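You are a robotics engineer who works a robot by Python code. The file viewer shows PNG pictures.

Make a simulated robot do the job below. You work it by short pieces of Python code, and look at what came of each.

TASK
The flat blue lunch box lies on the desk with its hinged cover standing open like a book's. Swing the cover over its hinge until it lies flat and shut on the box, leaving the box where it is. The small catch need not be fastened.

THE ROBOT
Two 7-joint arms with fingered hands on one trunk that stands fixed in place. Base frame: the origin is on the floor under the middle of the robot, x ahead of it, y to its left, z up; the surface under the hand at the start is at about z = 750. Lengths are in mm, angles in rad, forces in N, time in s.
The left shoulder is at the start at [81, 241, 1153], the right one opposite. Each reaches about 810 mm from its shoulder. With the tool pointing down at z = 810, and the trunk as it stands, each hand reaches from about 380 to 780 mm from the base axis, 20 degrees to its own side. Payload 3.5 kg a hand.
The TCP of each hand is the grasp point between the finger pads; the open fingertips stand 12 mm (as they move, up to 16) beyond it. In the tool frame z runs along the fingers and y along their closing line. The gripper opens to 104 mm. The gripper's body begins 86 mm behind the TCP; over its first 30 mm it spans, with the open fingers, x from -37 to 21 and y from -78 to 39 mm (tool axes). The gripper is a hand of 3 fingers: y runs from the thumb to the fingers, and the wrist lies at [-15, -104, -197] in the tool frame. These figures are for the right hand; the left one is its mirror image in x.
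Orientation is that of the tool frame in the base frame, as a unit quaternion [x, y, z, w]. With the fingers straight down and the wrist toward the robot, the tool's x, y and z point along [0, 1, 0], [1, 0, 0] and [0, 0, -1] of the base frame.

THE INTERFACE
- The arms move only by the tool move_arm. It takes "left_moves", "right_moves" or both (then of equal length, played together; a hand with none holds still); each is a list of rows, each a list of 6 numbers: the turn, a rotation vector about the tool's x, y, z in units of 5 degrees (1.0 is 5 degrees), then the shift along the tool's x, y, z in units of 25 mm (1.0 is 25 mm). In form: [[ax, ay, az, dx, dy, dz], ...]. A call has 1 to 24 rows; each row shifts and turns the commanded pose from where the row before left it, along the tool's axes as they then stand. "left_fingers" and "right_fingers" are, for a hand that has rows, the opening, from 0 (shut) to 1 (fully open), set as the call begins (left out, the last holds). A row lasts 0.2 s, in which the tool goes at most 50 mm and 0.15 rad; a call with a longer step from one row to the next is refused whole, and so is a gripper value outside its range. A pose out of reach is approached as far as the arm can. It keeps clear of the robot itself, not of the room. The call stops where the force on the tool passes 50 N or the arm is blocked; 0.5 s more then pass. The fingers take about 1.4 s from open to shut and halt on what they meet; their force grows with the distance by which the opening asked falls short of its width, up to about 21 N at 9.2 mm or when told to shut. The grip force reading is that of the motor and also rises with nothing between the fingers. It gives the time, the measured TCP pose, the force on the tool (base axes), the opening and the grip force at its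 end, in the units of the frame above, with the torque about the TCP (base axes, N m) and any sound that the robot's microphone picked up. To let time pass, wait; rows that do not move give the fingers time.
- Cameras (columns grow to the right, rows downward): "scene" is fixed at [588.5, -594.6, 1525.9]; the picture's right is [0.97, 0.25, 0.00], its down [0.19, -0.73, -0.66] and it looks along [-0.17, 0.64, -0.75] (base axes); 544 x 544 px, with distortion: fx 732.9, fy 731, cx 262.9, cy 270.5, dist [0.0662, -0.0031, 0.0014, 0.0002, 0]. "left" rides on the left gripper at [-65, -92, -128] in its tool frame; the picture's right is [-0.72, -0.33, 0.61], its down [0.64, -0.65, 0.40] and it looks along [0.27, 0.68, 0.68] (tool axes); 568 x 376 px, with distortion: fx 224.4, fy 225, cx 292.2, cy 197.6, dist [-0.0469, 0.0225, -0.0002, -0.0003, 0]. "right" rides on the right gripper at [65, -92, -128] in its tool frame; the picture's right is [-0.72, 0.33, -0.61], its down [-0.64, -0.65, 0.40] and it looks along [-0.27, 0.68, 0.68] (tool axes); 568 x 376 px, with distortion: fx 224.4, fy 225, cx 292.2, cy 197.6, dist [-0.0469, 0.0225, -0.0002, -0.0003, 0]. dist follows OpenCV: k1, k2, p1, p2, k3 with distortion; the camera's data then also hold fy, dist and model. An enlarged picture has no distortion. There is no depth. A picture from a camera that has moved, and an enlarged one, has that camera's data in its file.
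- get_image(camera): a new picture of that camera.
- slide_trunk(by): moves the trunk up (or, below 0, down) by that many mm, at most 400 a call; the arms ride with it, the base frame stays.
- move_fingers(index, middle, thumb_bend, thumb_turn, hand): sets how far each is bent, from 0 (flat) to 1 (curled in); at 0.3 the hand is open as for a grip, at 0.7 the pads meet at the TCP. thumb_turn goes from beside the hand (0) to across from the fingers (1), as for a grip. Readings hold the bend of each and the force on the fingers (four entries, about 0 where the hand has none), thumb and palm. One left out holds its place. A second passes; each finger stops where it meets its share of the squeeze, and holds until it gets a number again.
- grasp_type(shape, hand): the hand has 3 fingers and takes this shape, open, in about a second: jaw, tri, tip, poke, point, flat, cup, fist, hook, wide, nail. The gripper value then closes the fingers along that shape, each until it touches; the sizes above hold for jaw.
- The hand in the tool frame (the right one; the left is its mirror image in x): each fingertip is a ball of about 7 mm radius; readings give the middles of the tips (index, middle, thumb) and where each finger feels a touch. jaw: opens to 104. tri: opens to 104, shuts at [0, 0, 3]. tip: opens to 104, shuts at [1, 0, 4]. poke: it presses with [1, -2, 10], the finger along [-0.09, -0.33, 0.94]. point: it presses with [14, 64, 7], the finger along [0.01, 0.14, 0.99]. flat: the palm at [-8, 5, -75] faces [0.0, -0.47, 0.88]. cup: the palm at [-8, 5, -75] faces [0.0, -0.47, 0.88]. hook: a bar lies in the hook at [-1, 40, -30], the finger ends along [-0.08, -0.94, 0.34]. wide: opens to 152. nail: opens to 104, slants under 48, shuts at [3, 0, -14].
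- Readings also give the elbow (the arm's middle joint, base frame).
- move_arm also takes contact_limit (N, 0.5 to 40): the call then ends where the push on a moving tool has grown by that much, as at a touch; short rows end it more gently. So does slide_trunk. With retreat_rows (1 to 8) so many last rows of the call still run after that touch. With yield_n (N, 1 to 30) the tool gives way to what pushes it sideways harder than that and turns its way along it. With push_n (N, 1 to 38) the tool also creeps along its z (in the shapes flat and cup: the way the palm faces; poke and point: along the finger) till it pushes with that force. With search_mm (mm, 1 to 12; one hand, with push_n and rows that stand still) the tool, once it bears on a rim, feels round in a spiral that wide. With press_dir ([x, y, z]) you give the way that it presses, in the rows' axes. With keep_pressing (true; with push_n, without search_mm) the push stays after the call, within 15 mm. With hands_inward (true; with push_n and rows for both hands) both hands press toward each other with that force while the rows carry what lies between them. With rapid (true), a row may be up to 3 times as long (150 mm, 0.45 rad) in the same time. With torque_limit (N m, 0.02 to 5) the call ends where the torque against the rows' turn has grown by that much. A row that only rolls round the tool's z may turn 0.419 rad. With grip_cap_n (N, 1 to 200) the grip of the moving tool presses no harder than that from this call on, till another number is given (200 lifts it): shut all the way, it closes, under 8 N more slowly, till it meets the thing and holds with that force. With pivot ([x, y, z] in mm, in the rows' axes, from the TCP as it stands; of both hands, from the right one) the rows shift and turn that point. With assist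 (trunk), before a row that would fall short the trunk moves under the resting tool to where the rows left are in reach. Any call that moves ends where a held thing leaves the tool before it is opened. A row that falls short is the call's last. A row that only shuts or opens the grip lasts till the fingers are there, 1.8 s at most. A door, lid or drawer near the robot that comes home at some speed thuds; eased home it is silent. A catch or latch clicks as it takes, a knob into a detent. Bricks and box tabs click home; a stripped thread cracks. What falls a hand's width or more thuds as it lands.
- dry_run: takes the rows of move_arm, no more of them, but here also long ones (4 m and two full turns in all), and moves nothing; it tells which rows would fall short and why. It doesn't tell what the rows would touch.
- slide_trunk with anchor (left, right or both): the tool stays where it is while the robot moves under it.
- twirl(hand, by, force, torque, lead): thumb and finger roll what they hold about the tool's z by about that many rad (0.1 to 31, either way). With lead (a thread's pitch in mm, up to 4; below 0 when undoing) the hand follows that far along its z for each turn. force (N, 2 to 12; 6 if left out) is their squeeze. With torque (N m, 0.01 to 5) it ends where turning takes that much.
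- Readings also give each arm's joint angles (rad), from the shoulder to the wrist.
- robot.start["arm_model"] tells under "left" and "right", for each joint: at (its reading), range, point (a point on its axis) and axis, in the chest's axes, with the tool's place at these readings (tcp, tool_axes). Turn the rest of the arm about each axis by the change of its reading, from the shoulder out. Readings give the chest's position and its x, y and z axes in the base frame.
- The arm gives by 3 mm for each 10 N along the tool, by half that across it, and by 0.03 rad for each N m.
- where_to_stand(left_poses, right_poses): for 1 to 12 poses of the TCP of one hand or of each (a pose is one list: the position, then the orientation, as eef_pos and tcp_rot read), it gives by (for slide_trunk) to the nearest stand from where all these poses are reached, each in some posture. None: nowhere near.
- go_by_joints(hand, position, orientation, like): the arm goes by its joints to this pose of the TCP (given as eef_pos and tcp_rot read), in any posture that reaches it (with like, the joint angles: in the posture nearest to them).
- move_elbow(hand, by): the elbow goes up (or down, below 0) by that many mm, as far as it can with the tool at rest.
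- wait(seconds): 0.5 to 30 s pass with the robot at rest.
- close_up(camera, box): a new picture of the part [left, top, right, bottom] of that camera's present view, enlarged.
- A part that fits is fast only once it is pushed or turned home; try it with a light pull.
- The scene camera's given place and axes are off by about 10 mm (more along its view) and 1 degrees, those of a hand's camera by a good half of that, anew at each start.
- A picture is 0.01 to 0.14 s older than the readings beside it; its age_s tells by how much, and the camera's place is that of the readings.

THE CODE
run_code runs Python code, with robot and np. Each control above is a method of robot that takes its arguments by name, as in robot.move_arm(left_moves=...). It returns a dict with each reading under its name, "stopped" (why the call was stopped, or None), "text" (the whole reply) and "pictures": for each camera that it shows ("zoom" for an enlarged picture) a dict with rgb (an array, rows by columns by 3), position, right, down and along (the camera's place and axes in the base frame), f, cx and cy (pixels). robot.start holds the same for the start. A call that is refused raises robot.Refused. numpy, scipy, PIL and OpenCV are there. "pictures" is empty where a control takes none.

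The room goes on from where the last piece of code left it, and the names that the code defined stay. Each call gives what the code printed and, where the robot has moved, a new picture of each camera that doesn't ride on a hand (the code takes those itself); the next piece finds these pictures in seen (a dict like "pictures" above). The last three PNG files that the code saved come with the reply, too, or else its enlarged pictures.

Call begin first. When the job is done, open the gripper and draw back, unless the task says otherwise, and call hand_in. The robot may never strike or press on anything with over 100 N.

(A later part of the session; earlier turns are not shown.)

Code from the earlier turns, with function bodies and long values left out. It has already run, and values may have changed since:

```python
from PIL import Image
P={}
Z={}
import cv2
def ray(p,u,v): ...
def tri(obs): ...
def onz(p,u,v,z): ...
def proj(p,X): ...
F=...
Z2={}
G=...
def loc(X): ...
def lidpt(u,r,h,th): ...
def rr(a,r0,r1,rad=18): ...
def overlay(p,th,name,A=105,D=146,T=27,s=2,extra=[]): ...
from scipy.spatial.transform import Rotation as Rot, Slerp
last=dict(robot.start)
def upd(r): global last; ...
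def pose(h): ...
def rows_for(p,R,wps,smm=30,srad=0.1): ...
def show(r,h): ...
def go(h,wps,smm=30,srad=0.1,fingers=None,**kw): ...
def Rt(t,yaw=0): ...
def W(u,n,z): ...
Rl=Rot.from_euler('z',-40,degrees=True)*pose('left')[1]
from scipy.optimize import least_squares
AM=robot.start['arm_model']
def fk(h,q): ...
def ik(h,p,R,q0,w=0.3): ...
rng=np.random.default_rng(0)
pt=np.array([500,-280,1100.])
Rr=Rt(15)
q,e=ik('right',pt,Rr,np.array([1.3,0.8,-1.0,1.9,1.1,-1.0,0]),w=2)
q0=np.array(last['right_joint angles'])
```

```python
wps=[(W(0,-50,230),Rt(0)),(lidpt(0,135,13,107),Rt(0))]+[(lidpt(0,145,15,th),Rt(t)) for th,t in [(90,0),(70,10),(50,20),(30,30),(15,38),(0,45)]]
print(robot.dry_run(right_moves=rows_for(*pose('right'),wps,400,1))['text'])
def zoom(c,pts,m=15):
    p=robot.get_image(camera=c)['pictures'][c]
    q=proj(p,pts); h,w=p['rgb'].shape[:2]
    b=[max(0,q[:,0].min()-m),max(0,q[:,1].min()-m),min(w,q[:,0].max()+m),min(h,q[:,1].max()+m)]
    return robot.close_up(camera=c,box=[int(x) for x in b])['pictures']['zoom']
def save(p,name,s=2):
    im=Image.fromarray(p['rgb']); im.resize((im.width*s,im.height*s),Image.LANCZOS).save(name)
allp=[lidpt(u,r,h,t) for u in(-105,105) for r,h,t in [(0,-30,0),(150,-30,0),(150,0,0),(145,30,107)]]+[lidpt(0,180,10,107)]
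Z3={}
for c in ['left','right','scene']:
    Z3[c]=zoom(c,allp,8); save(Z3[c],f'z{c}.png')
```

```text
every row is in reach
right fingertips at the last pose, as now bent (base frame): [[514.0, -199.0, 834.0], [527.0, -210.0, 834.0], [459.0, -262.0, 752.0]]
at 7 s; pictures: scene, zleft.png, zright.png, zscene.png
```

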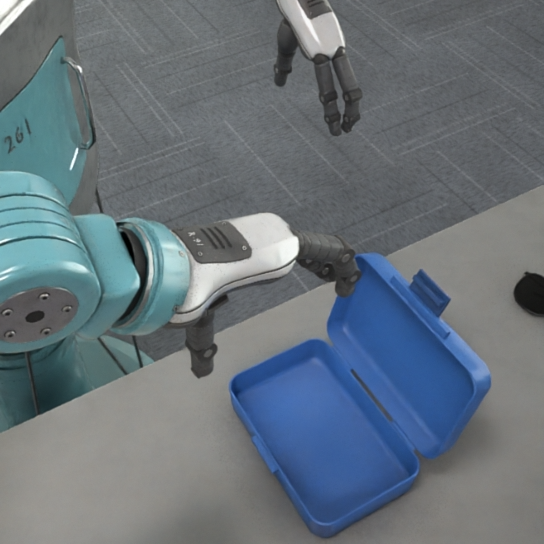

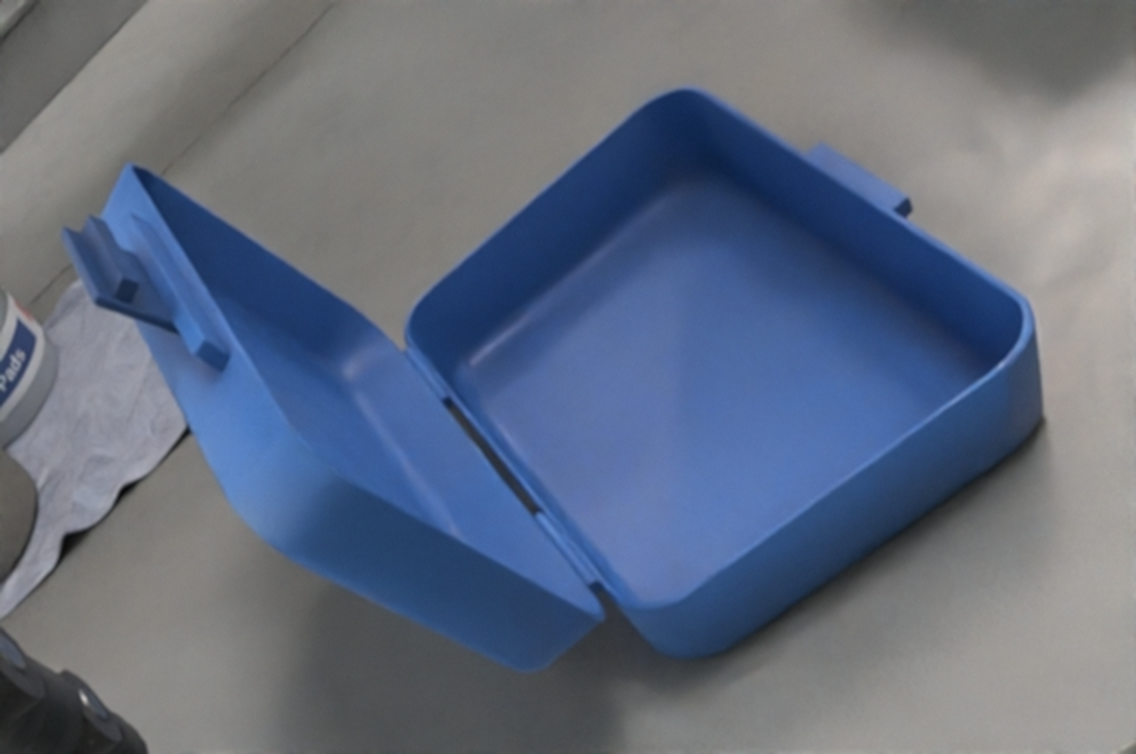

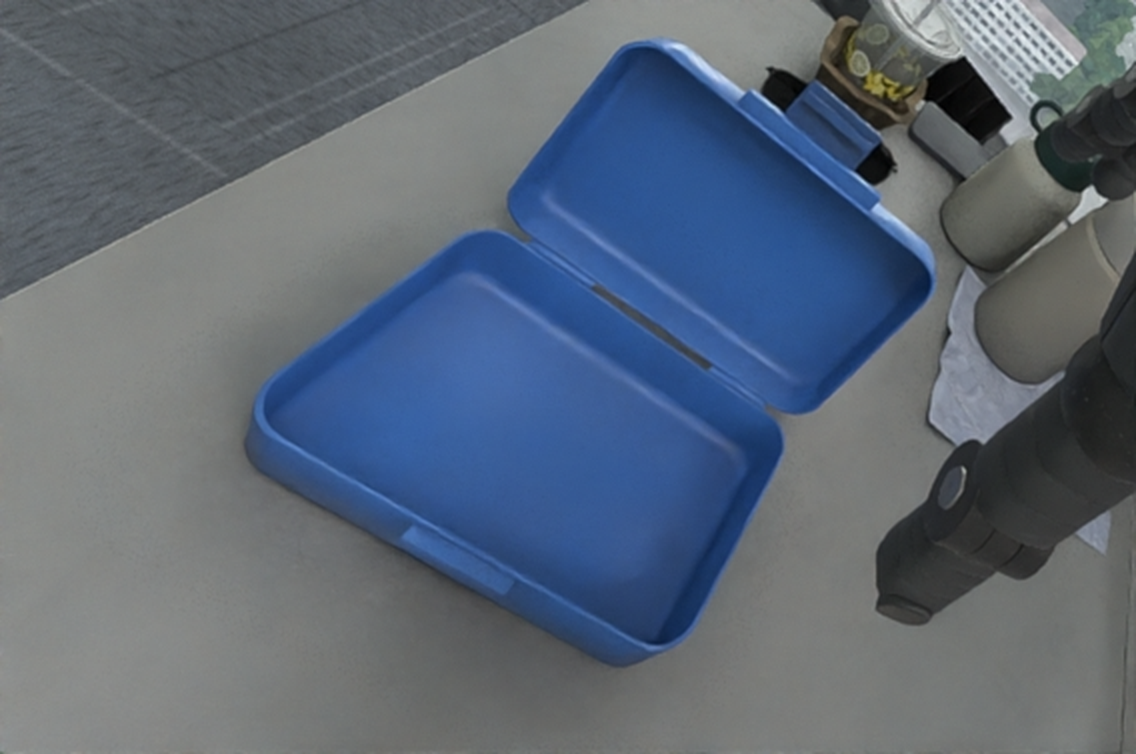

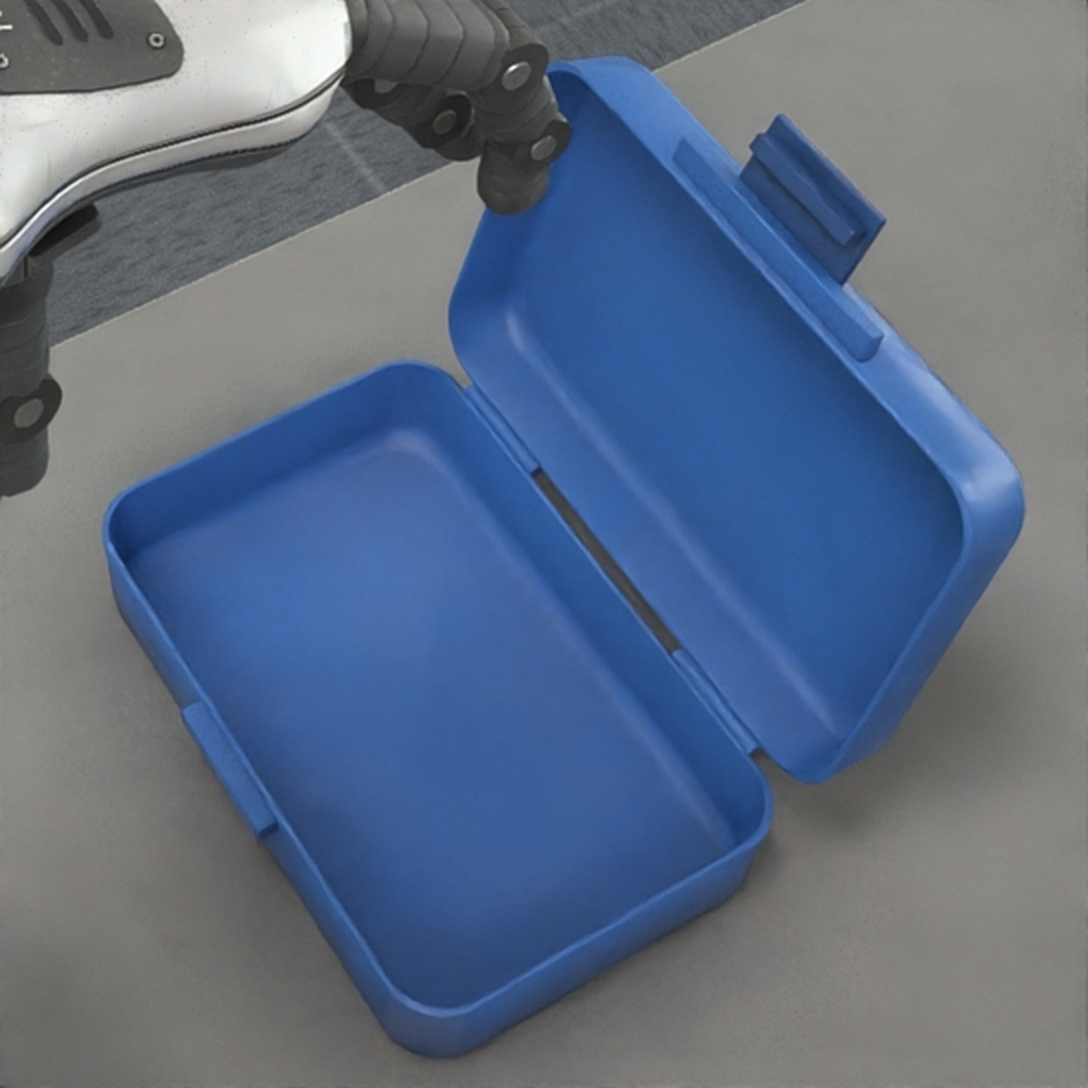

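```python
obs=[]
def add(name,cam,p,q,s=1,sig=1.0): obs.append((name,cam,p,q[0]/s-(0.25 if s==2 else 0),q[1]/s-(0.25 if s==2 else 0),sig))
for k,v in F.items():
    if k in('h1','h2'):
        for c,q in zip(['scene','left','right'],v): add(k,c,Z[c],q)
for k,v in G.items():
    for c,q in zip(['scene','left','right'],v):
        if q: add(k,c,Z2[c],q,2,2.0)
G3={'h1':[(537,471),(537,514),(593,287)],'h2':[(676,651),(447,400),(709,368)],'h0':[(466,387),(595,584),(527,242)],'h3':[(755,750),(405,350),(768,405)],
't1':[(181,711),(909,198),(402,539)],'t2':[(257,829),(823,143),(504,594)],'lipTL':[(680,141),(207,341),(748,91)],'lipBL':[(672,160),(230,353),(739,105)],
'cTL':[(779,115),(101,297),(811,83)],'cTR':[(883,220),(66,229),(882,139)]}
for k,v in G3.items():
    for c,q in zip(['scene','left','right'],v): add(k,c,Z3[c],q,2,1.2)
def tips(h,rd=None):
    rd=rd or last
    return Rot.from_quat(rd[h+'_tcp_rot']).apply(rd[h+'_fingertips'])+np.array(rd[h+'_eef_pos'])
fixed={'a':tips('left',robot.start)[2],'b':tips('right',robot.start)[2],'c':tips('right')[2],'d':tips('left')[2],'e':tips('left',robot.start)[0]}
add('a','scene',P['scene'],(621,167),2,2);add('b','scene',P['scene'],(160,634),2,3);add('c','scene',P['scene'],(201,367),1,3);add('d','scene',P['scene'],(280,79),1,2);add('e','scene',P['scene'],(838,204),2,2)
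add('b','right',P['right'],(520,622),2,3);add('a','left',P['left'],(660,635),2,3)
names=sorted({o[0] for o in obs}-set(fixed)); cams=['scene','left','right']
def corr(p,d):
    B=np.stack([p['right'],p['down'],p['along']],1); B2=B@Rot.from_rotvec(d[3:]).as_matrix()
    q=dict(p); q['position']=p['position']+B@d[:3]; q['right'],q['down'],q['along']=B2.T; return q
sg={'scene':np.array([7,7,12,.012,.012,.012]),'left':np.array([4,4,6,.007,.007,.007]),'right':np.array([4,4,6,.007,.007,.007])}
def res(x):
    D={c:x[6*i:6*i+6]*sg[c] for i,c in enumerate(cams)}; X=dict(zip(names,x[18:].reshape(-1,3))); X.update(fixed)
    return np.r_[np.concatenate([(proj(corr(p,D[c]),X[n])[0]-[u,v])/s for n,c,p,u,v,s in obs]),x[:18]]
x0=np.r_[np.zeros(18),np.concatenate([tri([(o[2],o[3],o[4]) for o in obs if o[0]==n])[0] for n in names])]
s=least_squares(res,x0,loss='soft_l1'); print(np.sqrt(np.mean(s.fun**2)))
CD={c:s.x[6*i:6*i+6]*sg[c] for i,c in enumerate(cams)}; print({c:s.x[6*i:6*i+6] for i,c in enumerate(cams)})
XX=dict(zip(names,s.x[18:].reshape(-1,3)))
for n in names: print(n,XX[n],loc(XX[n]))
```

```text
0.6471199831053572
{'scene': array([-0.1 , -0.29, -0.73, -0.09, -1.5 ,  0.25]), 'left': array([-0.16,  0.86, -1.53, -0.12,  0.15, -1.86]), 'right': array([-0.58,  0.63, -1.72, -0.44,  0.31,  0.5 ])}
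cBL [599.35 -75.   930.71] [-32.1 -44.6 151.7]
cBR [ 634.1  -109.85  931.68] [ 17.1 -44.1 152.7]
cTL [606.92 -68.03 953.68] [-31.6 -54.9 174.7]
cTR [ 640.81 -101.69  954.03] [ 16.2 -54.6 175. ]
h0 [522.88 -71.59 790.58] [-89.    6.6  11.6]
h1 [ 552.84 -100.81  790.64] [-47.2   6.4  11.6]
h2 [ 608.96 -156.78  791.03] [32.1  7.  12. ]
h3 [ 638.16 -185.19  791.39] [72.8  6.8 12.4]
lipBL [578.82 -66.85 924.1 ] [-52.5 -36.  145.1]
lipBR [ 642.28 -129.94  924.4 ] [ 37.  -35.5 145.4]
lipTL [580.65 -64.71 932.95] [-52.7 -38.8 153.9]
lipTR [ 643.71 -128.4   933.58] [ 37.  -37.6 154.6]
t1 [ 459.85 -215.63  787.02] [-33.  153.5   8. ]
t2 [ 493.25 -248.65  787.45] [ 14.  153.6   8.4]
at 7 s; pictures: none, as the robot has not moved
```

```python
H0=(XX['h1']+XX['h2'])/2-[0,0,3]; U=XX['h3']-XX['h0']; U[2]=0; U/=np.linalg.norm(U); N=np.array([U[1],-U[0],0])
print(H0,U,N)
r=go('right',[(W(0,-45,260),Rt(5)),(W(0,-45,205),Rt(5))],fingers=0.6)
print(last['right_fingertips'],last['right_bend'])
def look(cs=('left','scene','right'),pts=None,m=12,marks=True):
    out={}
    tp=tips('right')
    for c in cs:
        pp=list(tp)+[pose('right')[0]+pose('right')[1].apply([0,0,-50])]+list(pts if pts is not None else allp)
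        p=zoom(c,pp,m) if c!='right' else robot.get_image(camera=c)['pictures'][c]
        out[c]=p
        im=cv2.resize(p['rgb'],None,fx=2,fy=2,interpolation=cv2.INTER_CUBIC).copy()
        if marks:
            for X in tp:
                q=(proj(corr(p,CD[c]),X)[0]+.5)*2; cv2.circle(im,(int(q[0]),int(q[1])),3,(255,128,0),-1)
        Image.fromarray(im).save(f'v{c}.png')
    return out
V1=look(pts=[lidpt(u,r_,h,107) for u in(-60,60) for r_ in (120,180) for h in (0,30)]); rd1=dict(last)
```

```text
[ 580.9  -128.79  787.83] [ 0.71 -0.7   0.  ] [-0.7  -0.71  0.  ]
stopped None t 9.1 pos [611.1 -95.  994.3] loc [ -2.2 -45.3 206.5] rot [0.379, 0.925, 0.038, 0.016] F [-0.6, 0.5, -0.2] w 62.3 ff [0.0, 0.1, 0.0, 0.0, 0.1, 0.1] q [1.487, 0.552, -1.08, 1.52, 1.267, -1.178, 0.082]
[[6.0, 37.7, 4.0], [-10.5, 38.7, 3.8], [-0.2, -39.2, 3.0]] [0.46, 0.46, 0.46, 0.99]
at 9 s; pictures: scene, vleft.png, vscene.png, vright.png
```

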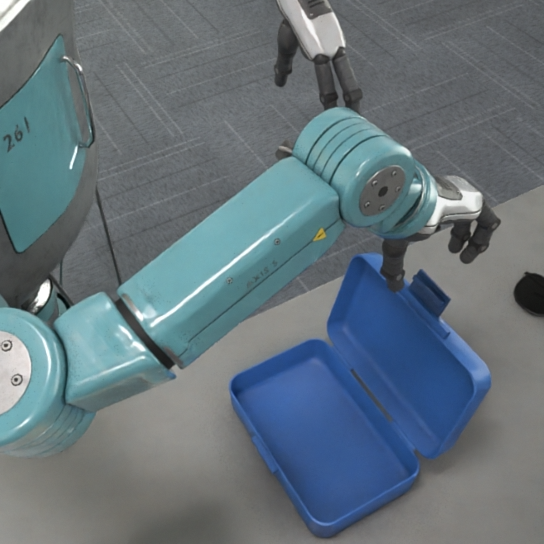

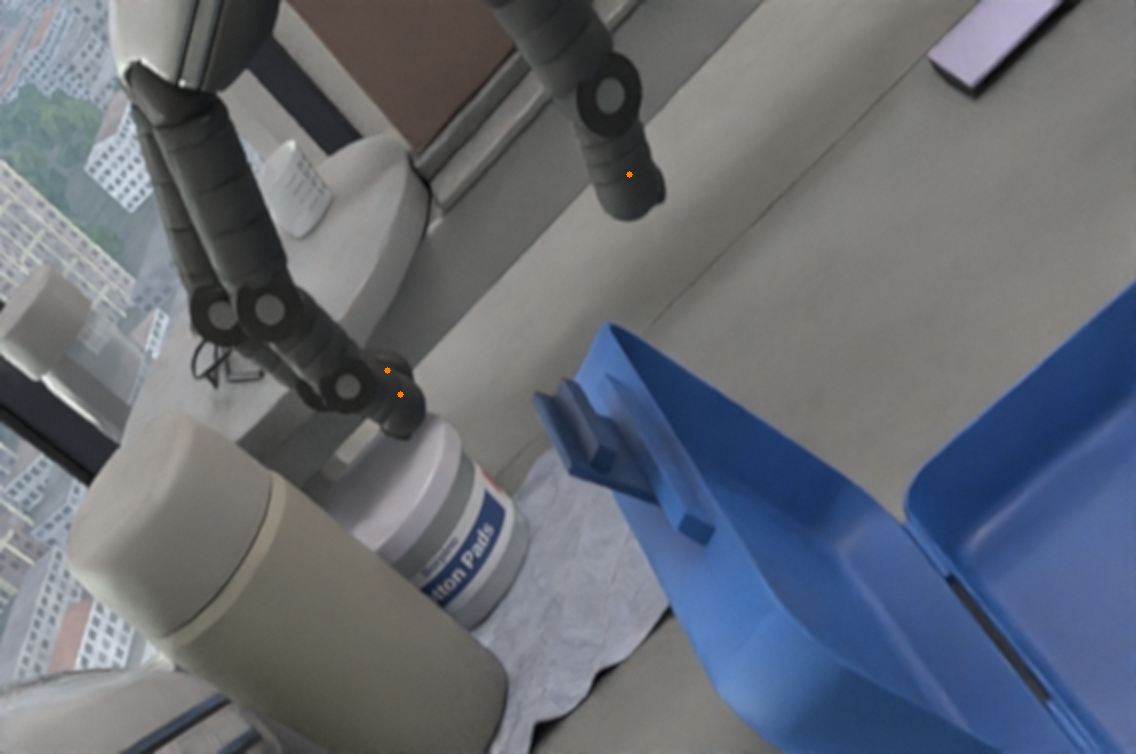

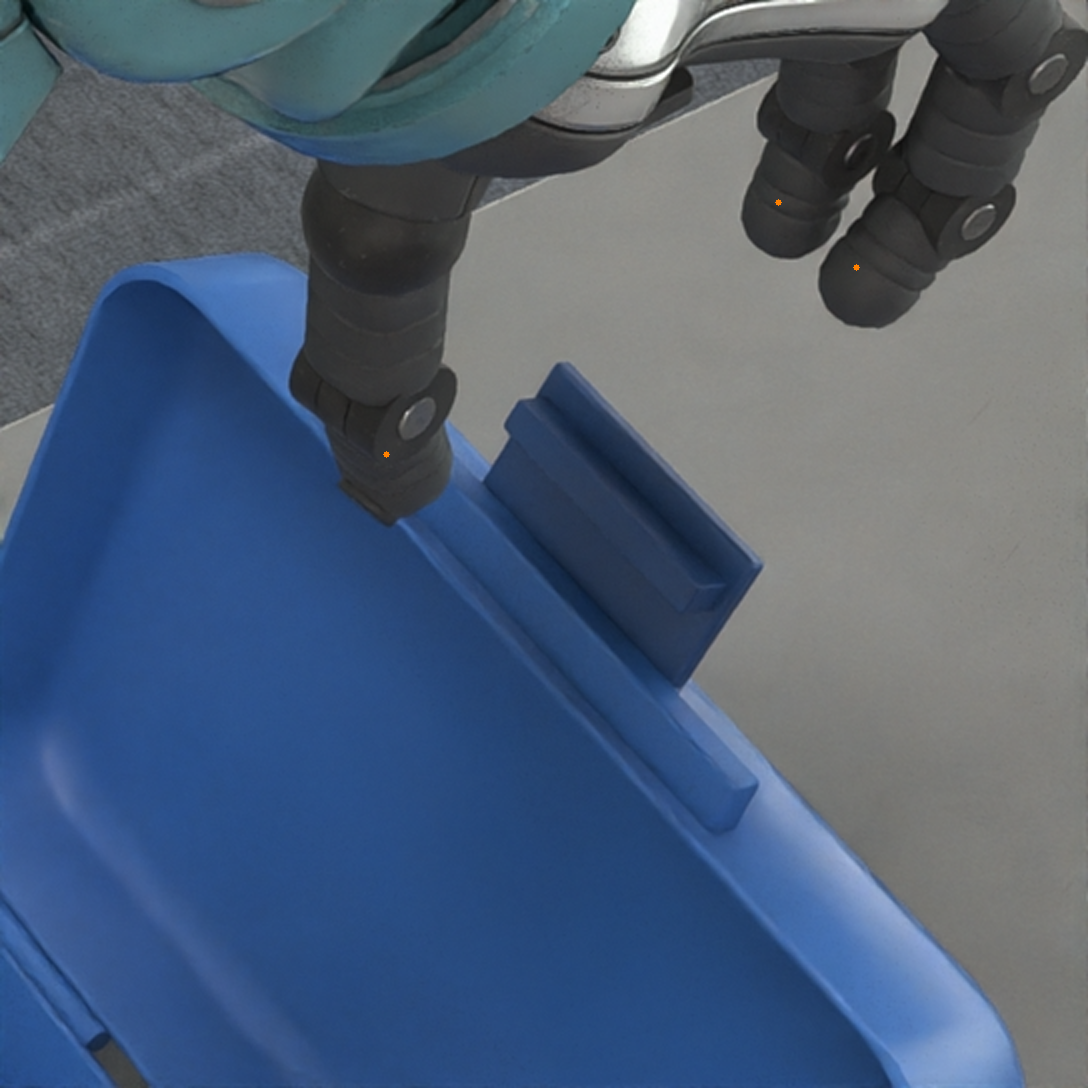

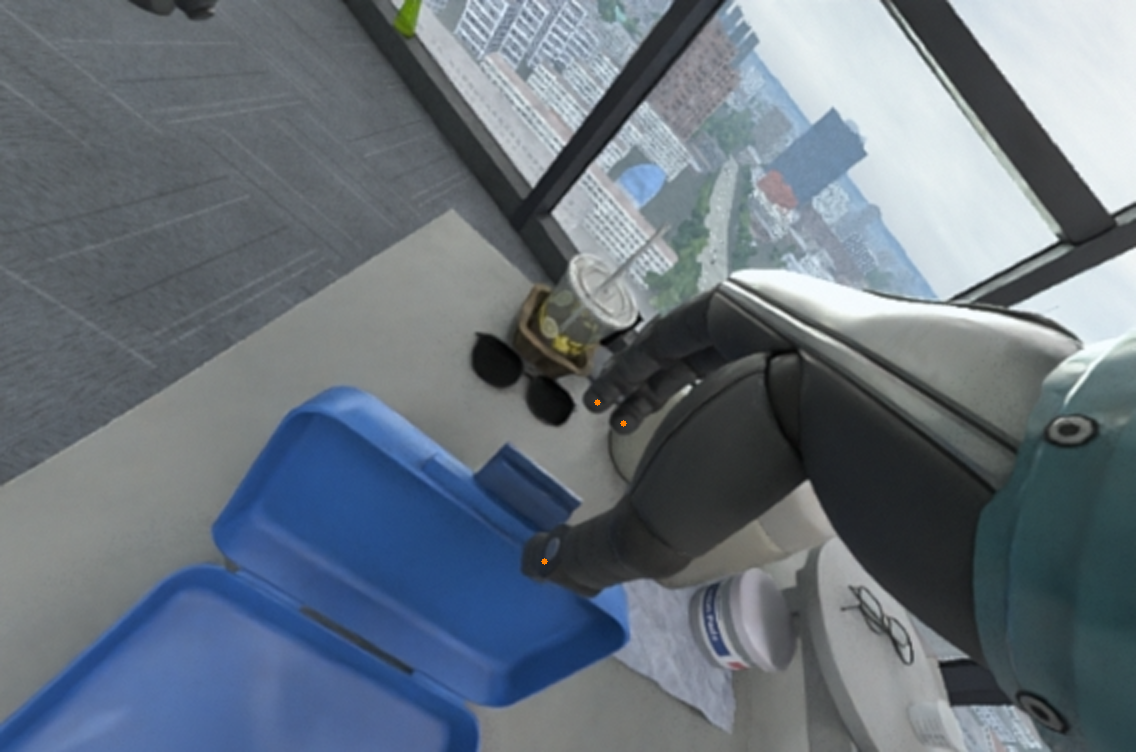

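```python
tp=tips('right',rd1); fixed.update({'i1':tp[0],'m1':tp[1],'th1':tp[2]})
for n,q in {'th1':(628,188),'i1':(402,406),'m1':(392,378),'cTL':(574,466),'cTR':(540,392),'lipTL':(685,514),'lipBL':(713,524),'h2':(951,577),'h1':(1046,699)}.items(): add(n,'left',V1['left'],q,2,2)
for n,q in {'th1':(398,470),'i1':(788,213),'m1':(868,282),'cTL':(559,364),'cTR':(757,570),'lipTR':(742,791),'lipBR':(723,832)}.items(): add(n,'scene',V1['scene'],q,2,3)
for n,q in {'i1':(597,401),'m1':(623,423),'cTL':(506,445),'cTR':(580,503),'h1':(303,608),'h2':(412,671)}.items(): add(n,'right',V1['right'],q,2,1)
s=least_squares(res,s.x,loss='soft_l1'); print(np.sqrt(np.mean(s.fun**2)))
CD={c:s.x[6*i:6*i+6]*sg[c] for i,c in enumerate(cams)}; print({c:s.x[6*i:6*i+6] for i,c in enumerate(cams)})
XX=dict(zip(names,s.x[18:].reshape(-1,3)))
H0=(XX['h1']+XX['h2'])/2-[0,0,2]; U=XX['h3']-XX['h0']; U[2]=0; U/=np.linalg.norm(U); N=np.array([U[1],-U[0],0]); print(H0,U)
def inlid(X,th):
    u,n,z=loc(X); t=np.radians(th); return np.array([u,n*np.cos(t)+z*np.sin(t),-n*np.sin(t)+z*np.cos(t)])
for n in names: print(n,XX[n],loc(XX[n]),inlid(XX[n],106))
for c in Z3: overlay(corr(Z3[c],CD[c]),106,f'o{c}.png',D=140,T=25)
```

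```text
0.6686002517288524
{'scene': array([-0.47, -0.57, -0.58, -0.19, -1.31, -0.09]), 'left': array([ 0.15,  0.53, -1.91, -0.17, -0.64, -1.55]), 'right': array([-0.67,  1.02, -1.92,  0.35,  0.63,  0.58])}
[ 580.52 -128.48  791.23] [ 0.71 -0.7   0.  ]
cBL [598.08 -75.36 933.32] [-24.7 -50.2 142.1] [-24.7  150.43   9.09]
cBR [ 632.71 -109.94  934.33] [ 24.2 -49.8 143.1] [ 24.2  151.28   8.43]
cTL [605.51 -68.38 956.25] [-24.3 -60.4 165. ] [-24.3  175.26  12.58]
cTR [ 639.3  -101.82  956.57] [ 23.2 -60.2 165.3] [ 23.2  175.49  12.31]
h0 [522.5  -71.59 792.62] [-81.3   0.1   1.4] [-81.3    1.32  -0.48]
h1 [ 552.6  -100.7   793.01] [-39.4  -0.2   1.8] [-39.4    1.79  -0.3 ]
h2 [ 608.43 -156.27  793.45] [39.4  0.2  2.2] [39.4   2.06 -0.8 ]
h3 [ 637.53 -184.74  794.08] [80.1  0.1  2.9] [80.1   2.76 -0.9 ]
lipBL [577.66 -67.28 926.69] [-45.  -41.6 135.5] [-45.   141.72   2.64]
lipBR [ 641.06 -129.88  927.1 ] [ 44.1 -41.5 135.9] [ 44.1  142.07   2.43]
lipTL [579.51 -65.05 935.38] [-45.2 -44.5 144.2] [-45.2  150.88   3.03]
lipTR [ 642.42 -128.39  936.27] [ 44.1 -43.5 145. ] [ 44.1  151.37   1.85]
t1 [ 459.74 -215.38  788.65] [-25.2 146.6  -2.6] [ -25.2   -42.91 -140.2 ]
t2 [ 493.1  -248.26  789.27] [ 21.7 146.7  -2. ] [  21.7   -42.36 -140.47]
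at 9 s; pictures: oleft.png, oright.png, oscene.png
```

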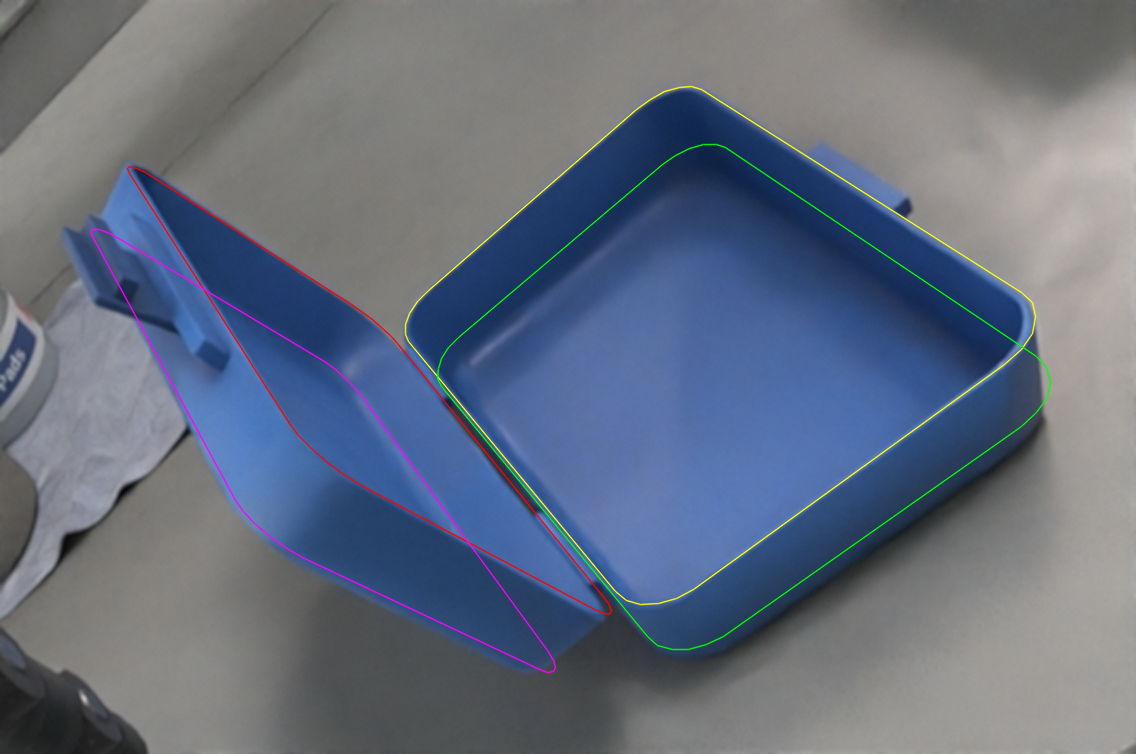

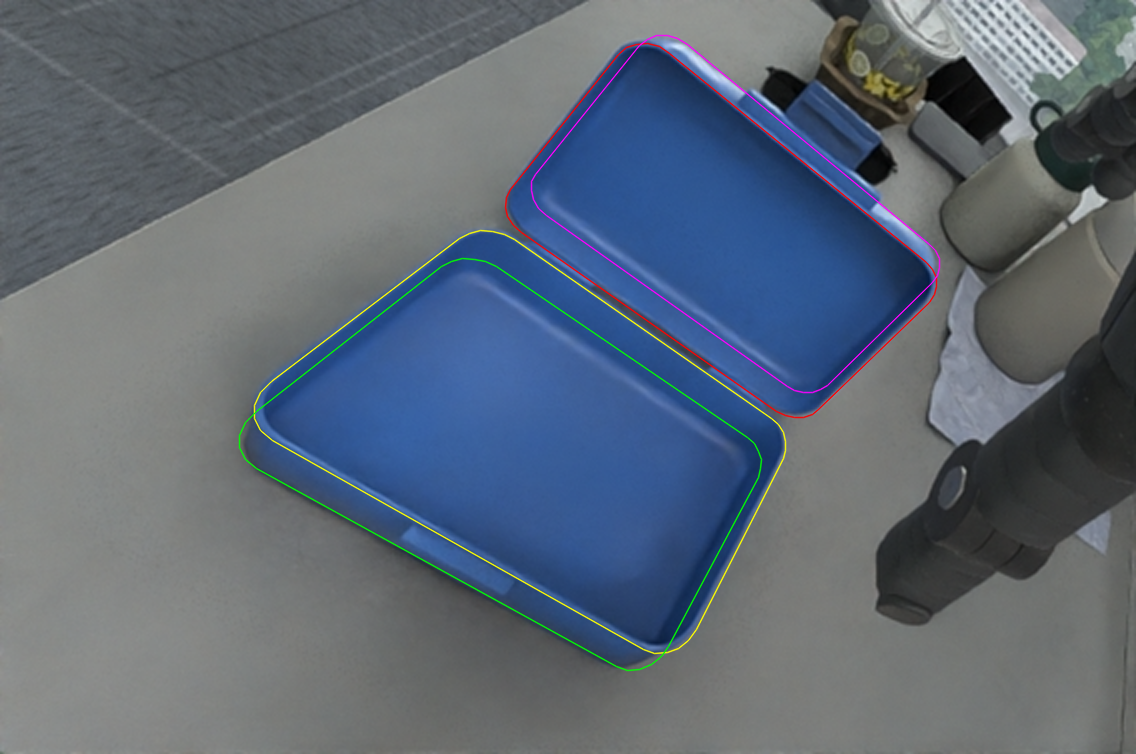

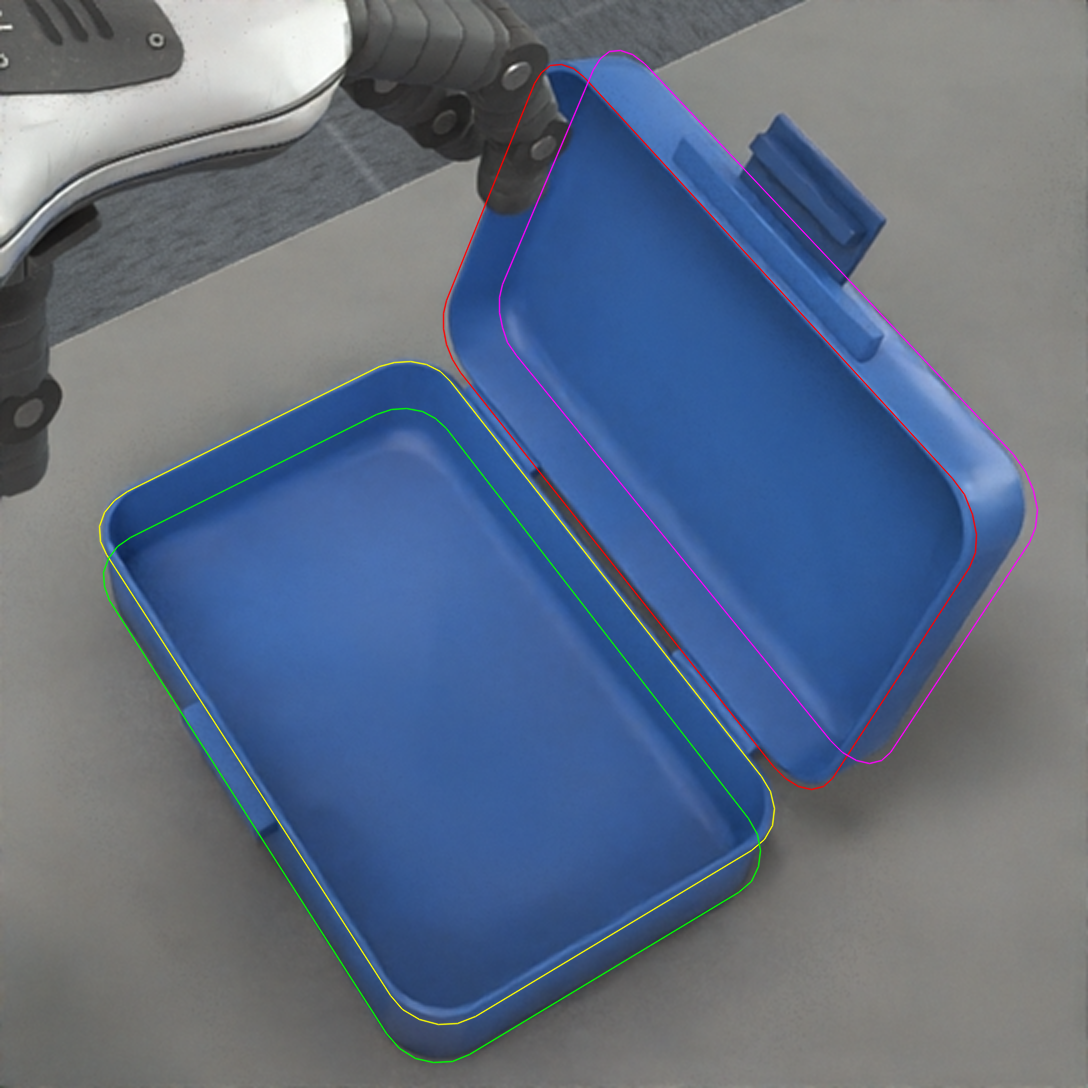

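```python
def cage(th,t,r_=124,h=34,yf=33):
    R=Rt(t); return lidpt(0,r_,h,th)-R.apply([-2,yf,4]),R
p,R=cage(106,0,124,46); print(loc(p))
r=go('right',[(p+[0,0,75],R)],fingers=0.5)
r=go('right',[(p,R)],smm=10,contact_limit=3)
print(last['right_fingertips'],[inlid(x,106) for x in tips('right')])
V=look(cs=('left','scene'))
```

```text
[ -2.  -45.4 110.5]
stopped None t 9.9 pos [610.9 -95.7 977. ] loc [ -1.3 -44.7 185.8] rot [0.379, 0.926, 0.001, -0.002] F [-0.3, -0.5, -0.5] w 52.4 ff [0.0, 0.1, 0.0, 0.0, 0.0, 0.0] q [1.496, 0.508, -1.11, 1.447, 1.272, -1.227, 0.058]
stopped None t 13.3 pos [613.9 -95.6 902.2] loc [  0.7 -46.9 111. ] rot [0.379, 0.926, 0.001, -0.001] F [-0.2, 0.1, 0.2] w 52.0 ff [0.0, 0.0, 0.0, 0.0, 0.0, 0.1] q [1.358, 0.511, -1.141, 1.433, 1.192, -1.096, 0.026]
[[6.0, 33.3, 4.2], [-11.1, 33.3, 3.8], [-0.3, -34.2, 2.9]] [array([ -5.3 , 124.77,  47.66]), array([ 11.8 , 125.15,  47.54]), array([  1.  , 107.32, -17.56])]
at 13 s; pictures: scene, vleft.png, vscene.png
```

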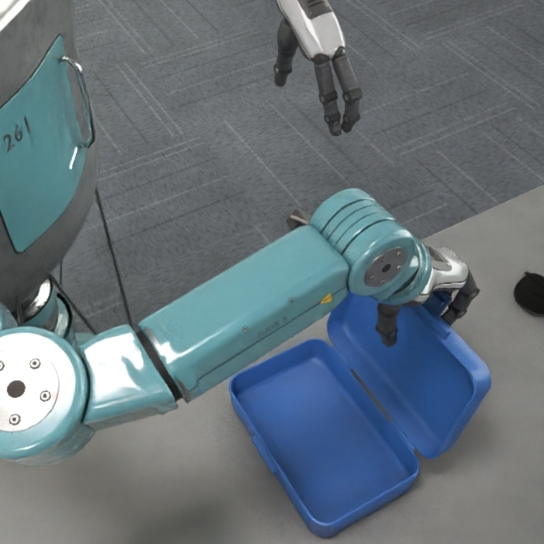

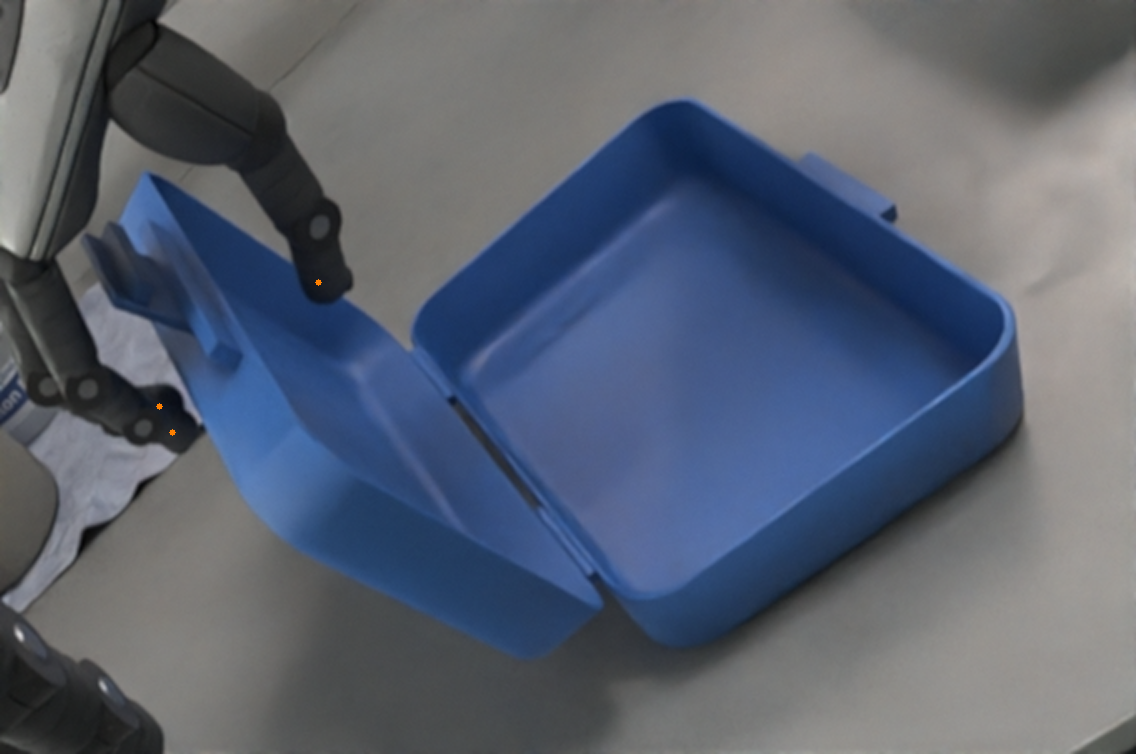

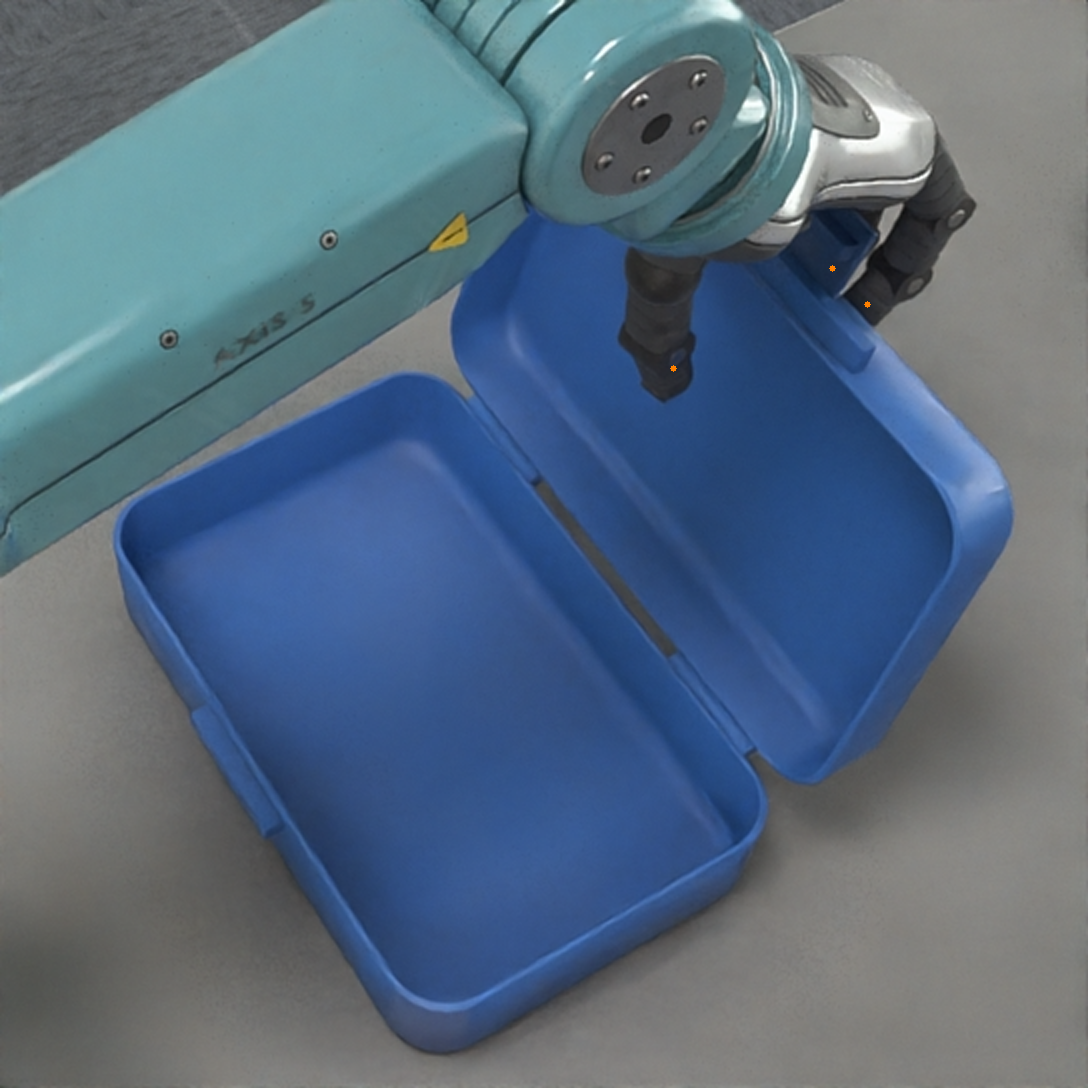

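```python
def check(th,cs=('left','scene')):
    out={}
    for c in cs:
        p=zoom(c,allp+list(tips('right')),10); out[c]=p
        overlay(corr(p,CD[c]),th,f'o{c}.png',D=140,T=26,extra=tips('right'))
    print('tips in lid frame',[inlid(x,th) for x in tips('right')])
    return out
r=go('right',[cage(th,0,126) for th in np.arange(108,91,-2)],smm=6,contact_limit=4)
V=check(92)
```

```text
stopped None t 15.7 pos [ 581.3 -124.7  917.5] loc [ -2.1  -3.2 126.3] rot [0.38, 0.925, -0.002, 0.001] F [0.2, 0.5, 0.4] w 52.2 ff [0.1, 0.2, 0.1, 0.0, 0.1, 0.1] q [1.358, 0.654, -1.14, 1.634, 1.211, -1.131, 0.099]
tips in lid frame [array([ -8.  , 123.2 ,  32.32]), array([  9.1 , 123.6 ,  32.21]), array([ -1.9 , 122.34, -35.29])]
at 16 s; pictures: scene, oleft.png, oscene.png
```

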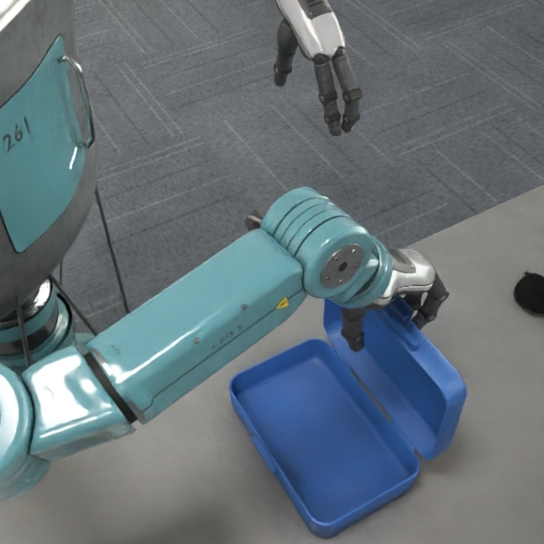

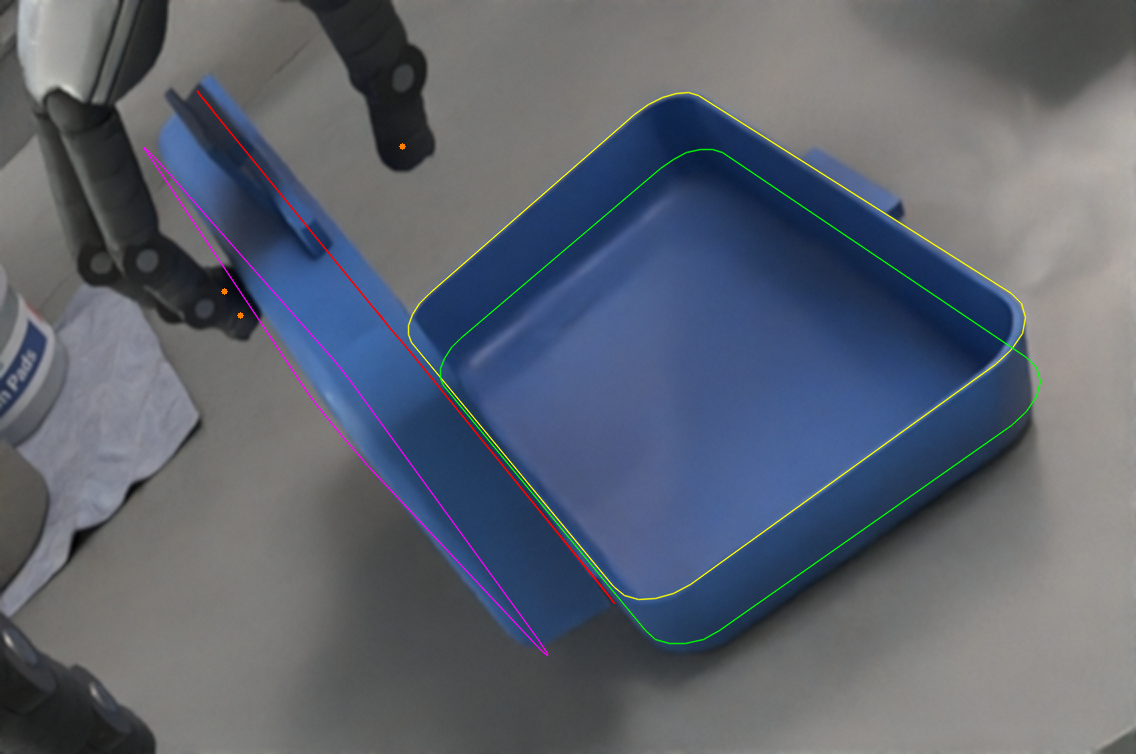

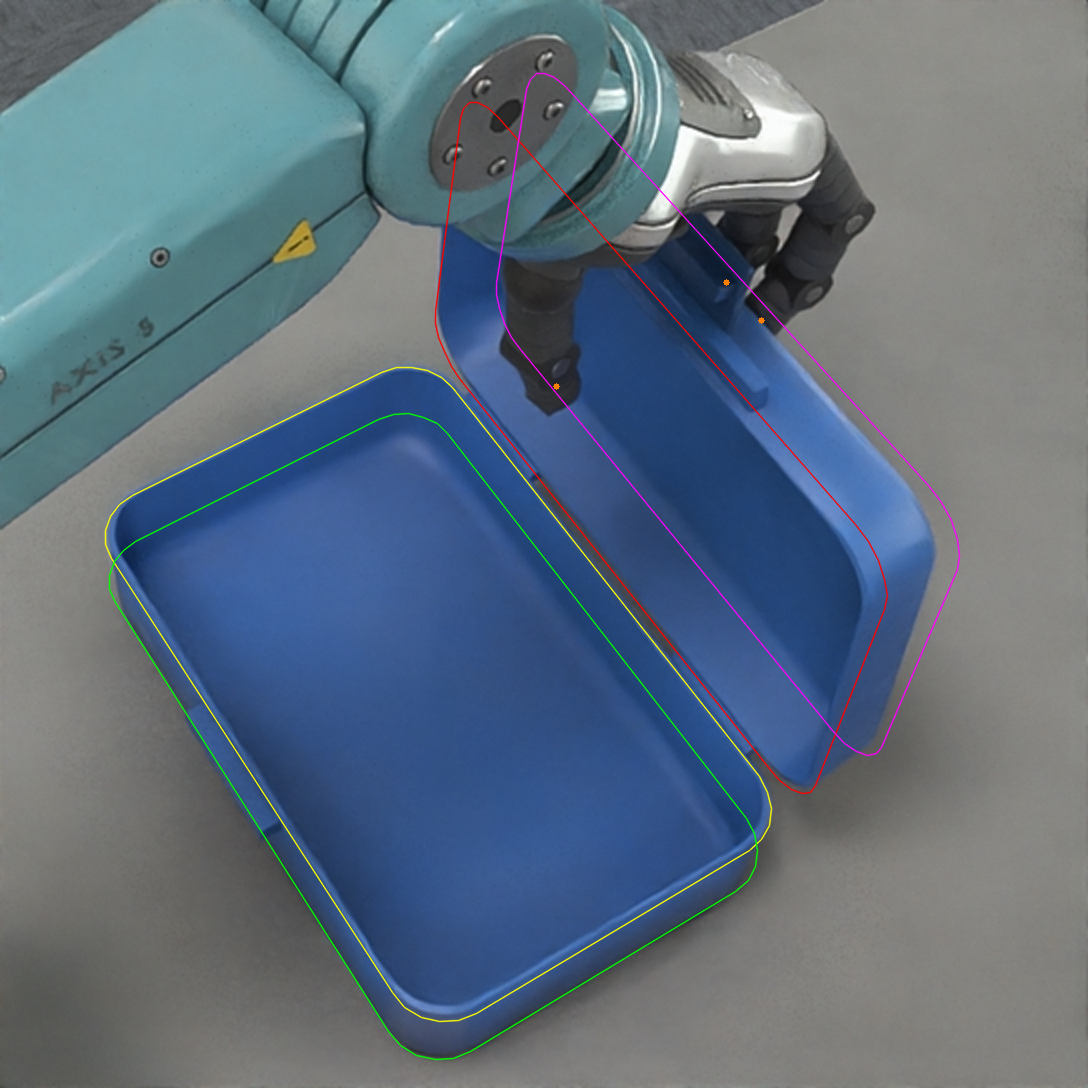

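```python
r=go('right',[cage(92,0,126,36,28)],fingers=0.4,smm=3)
r=go('right',[cage(th,(92-th)*0.5,126,36,28) for th in np.arange(90,55,-2)],smm=6,contact_limit=4)
V=check(56)
```

```text
stopped None t 17.0 pos [ 587.7 -117.1  919.1] loc [ -2.9 -13.2 127.9] rot [0.38, 0.925, 0.001, -0.003] F [-0.6, 0.6, 0.1] w 40.9 ff [0.1, 0.0, 0.0, 0.1, 0.0, 0.1] q [1.367, 0.623, -1.136, 1.59, 1.22, -1.129, 0.084]
stopped None t 21.1 pos [ 531.3 -177.2  912.3] loc [ -0.9  69.2 121.1] rot [0.375, 0.914, 0.143, 0.063] F [0.2, -0.9, 0.5] w 41.2 ff [0.0, 0.0, 0.0, 0.0, 0.2, 0.0] q [1.051, 1.052, -1.012, 1.998, 1.18, -0.688, 0.077]
tips in lid frame [array([ -7.4 , 127.75,  36.47]), array([ 10.6 , 127.67,  35.69]), array([ -0.8 , 143.69, -19.  ])]
at 21 s; pictures: scene, oleft.png, oscene.png
```

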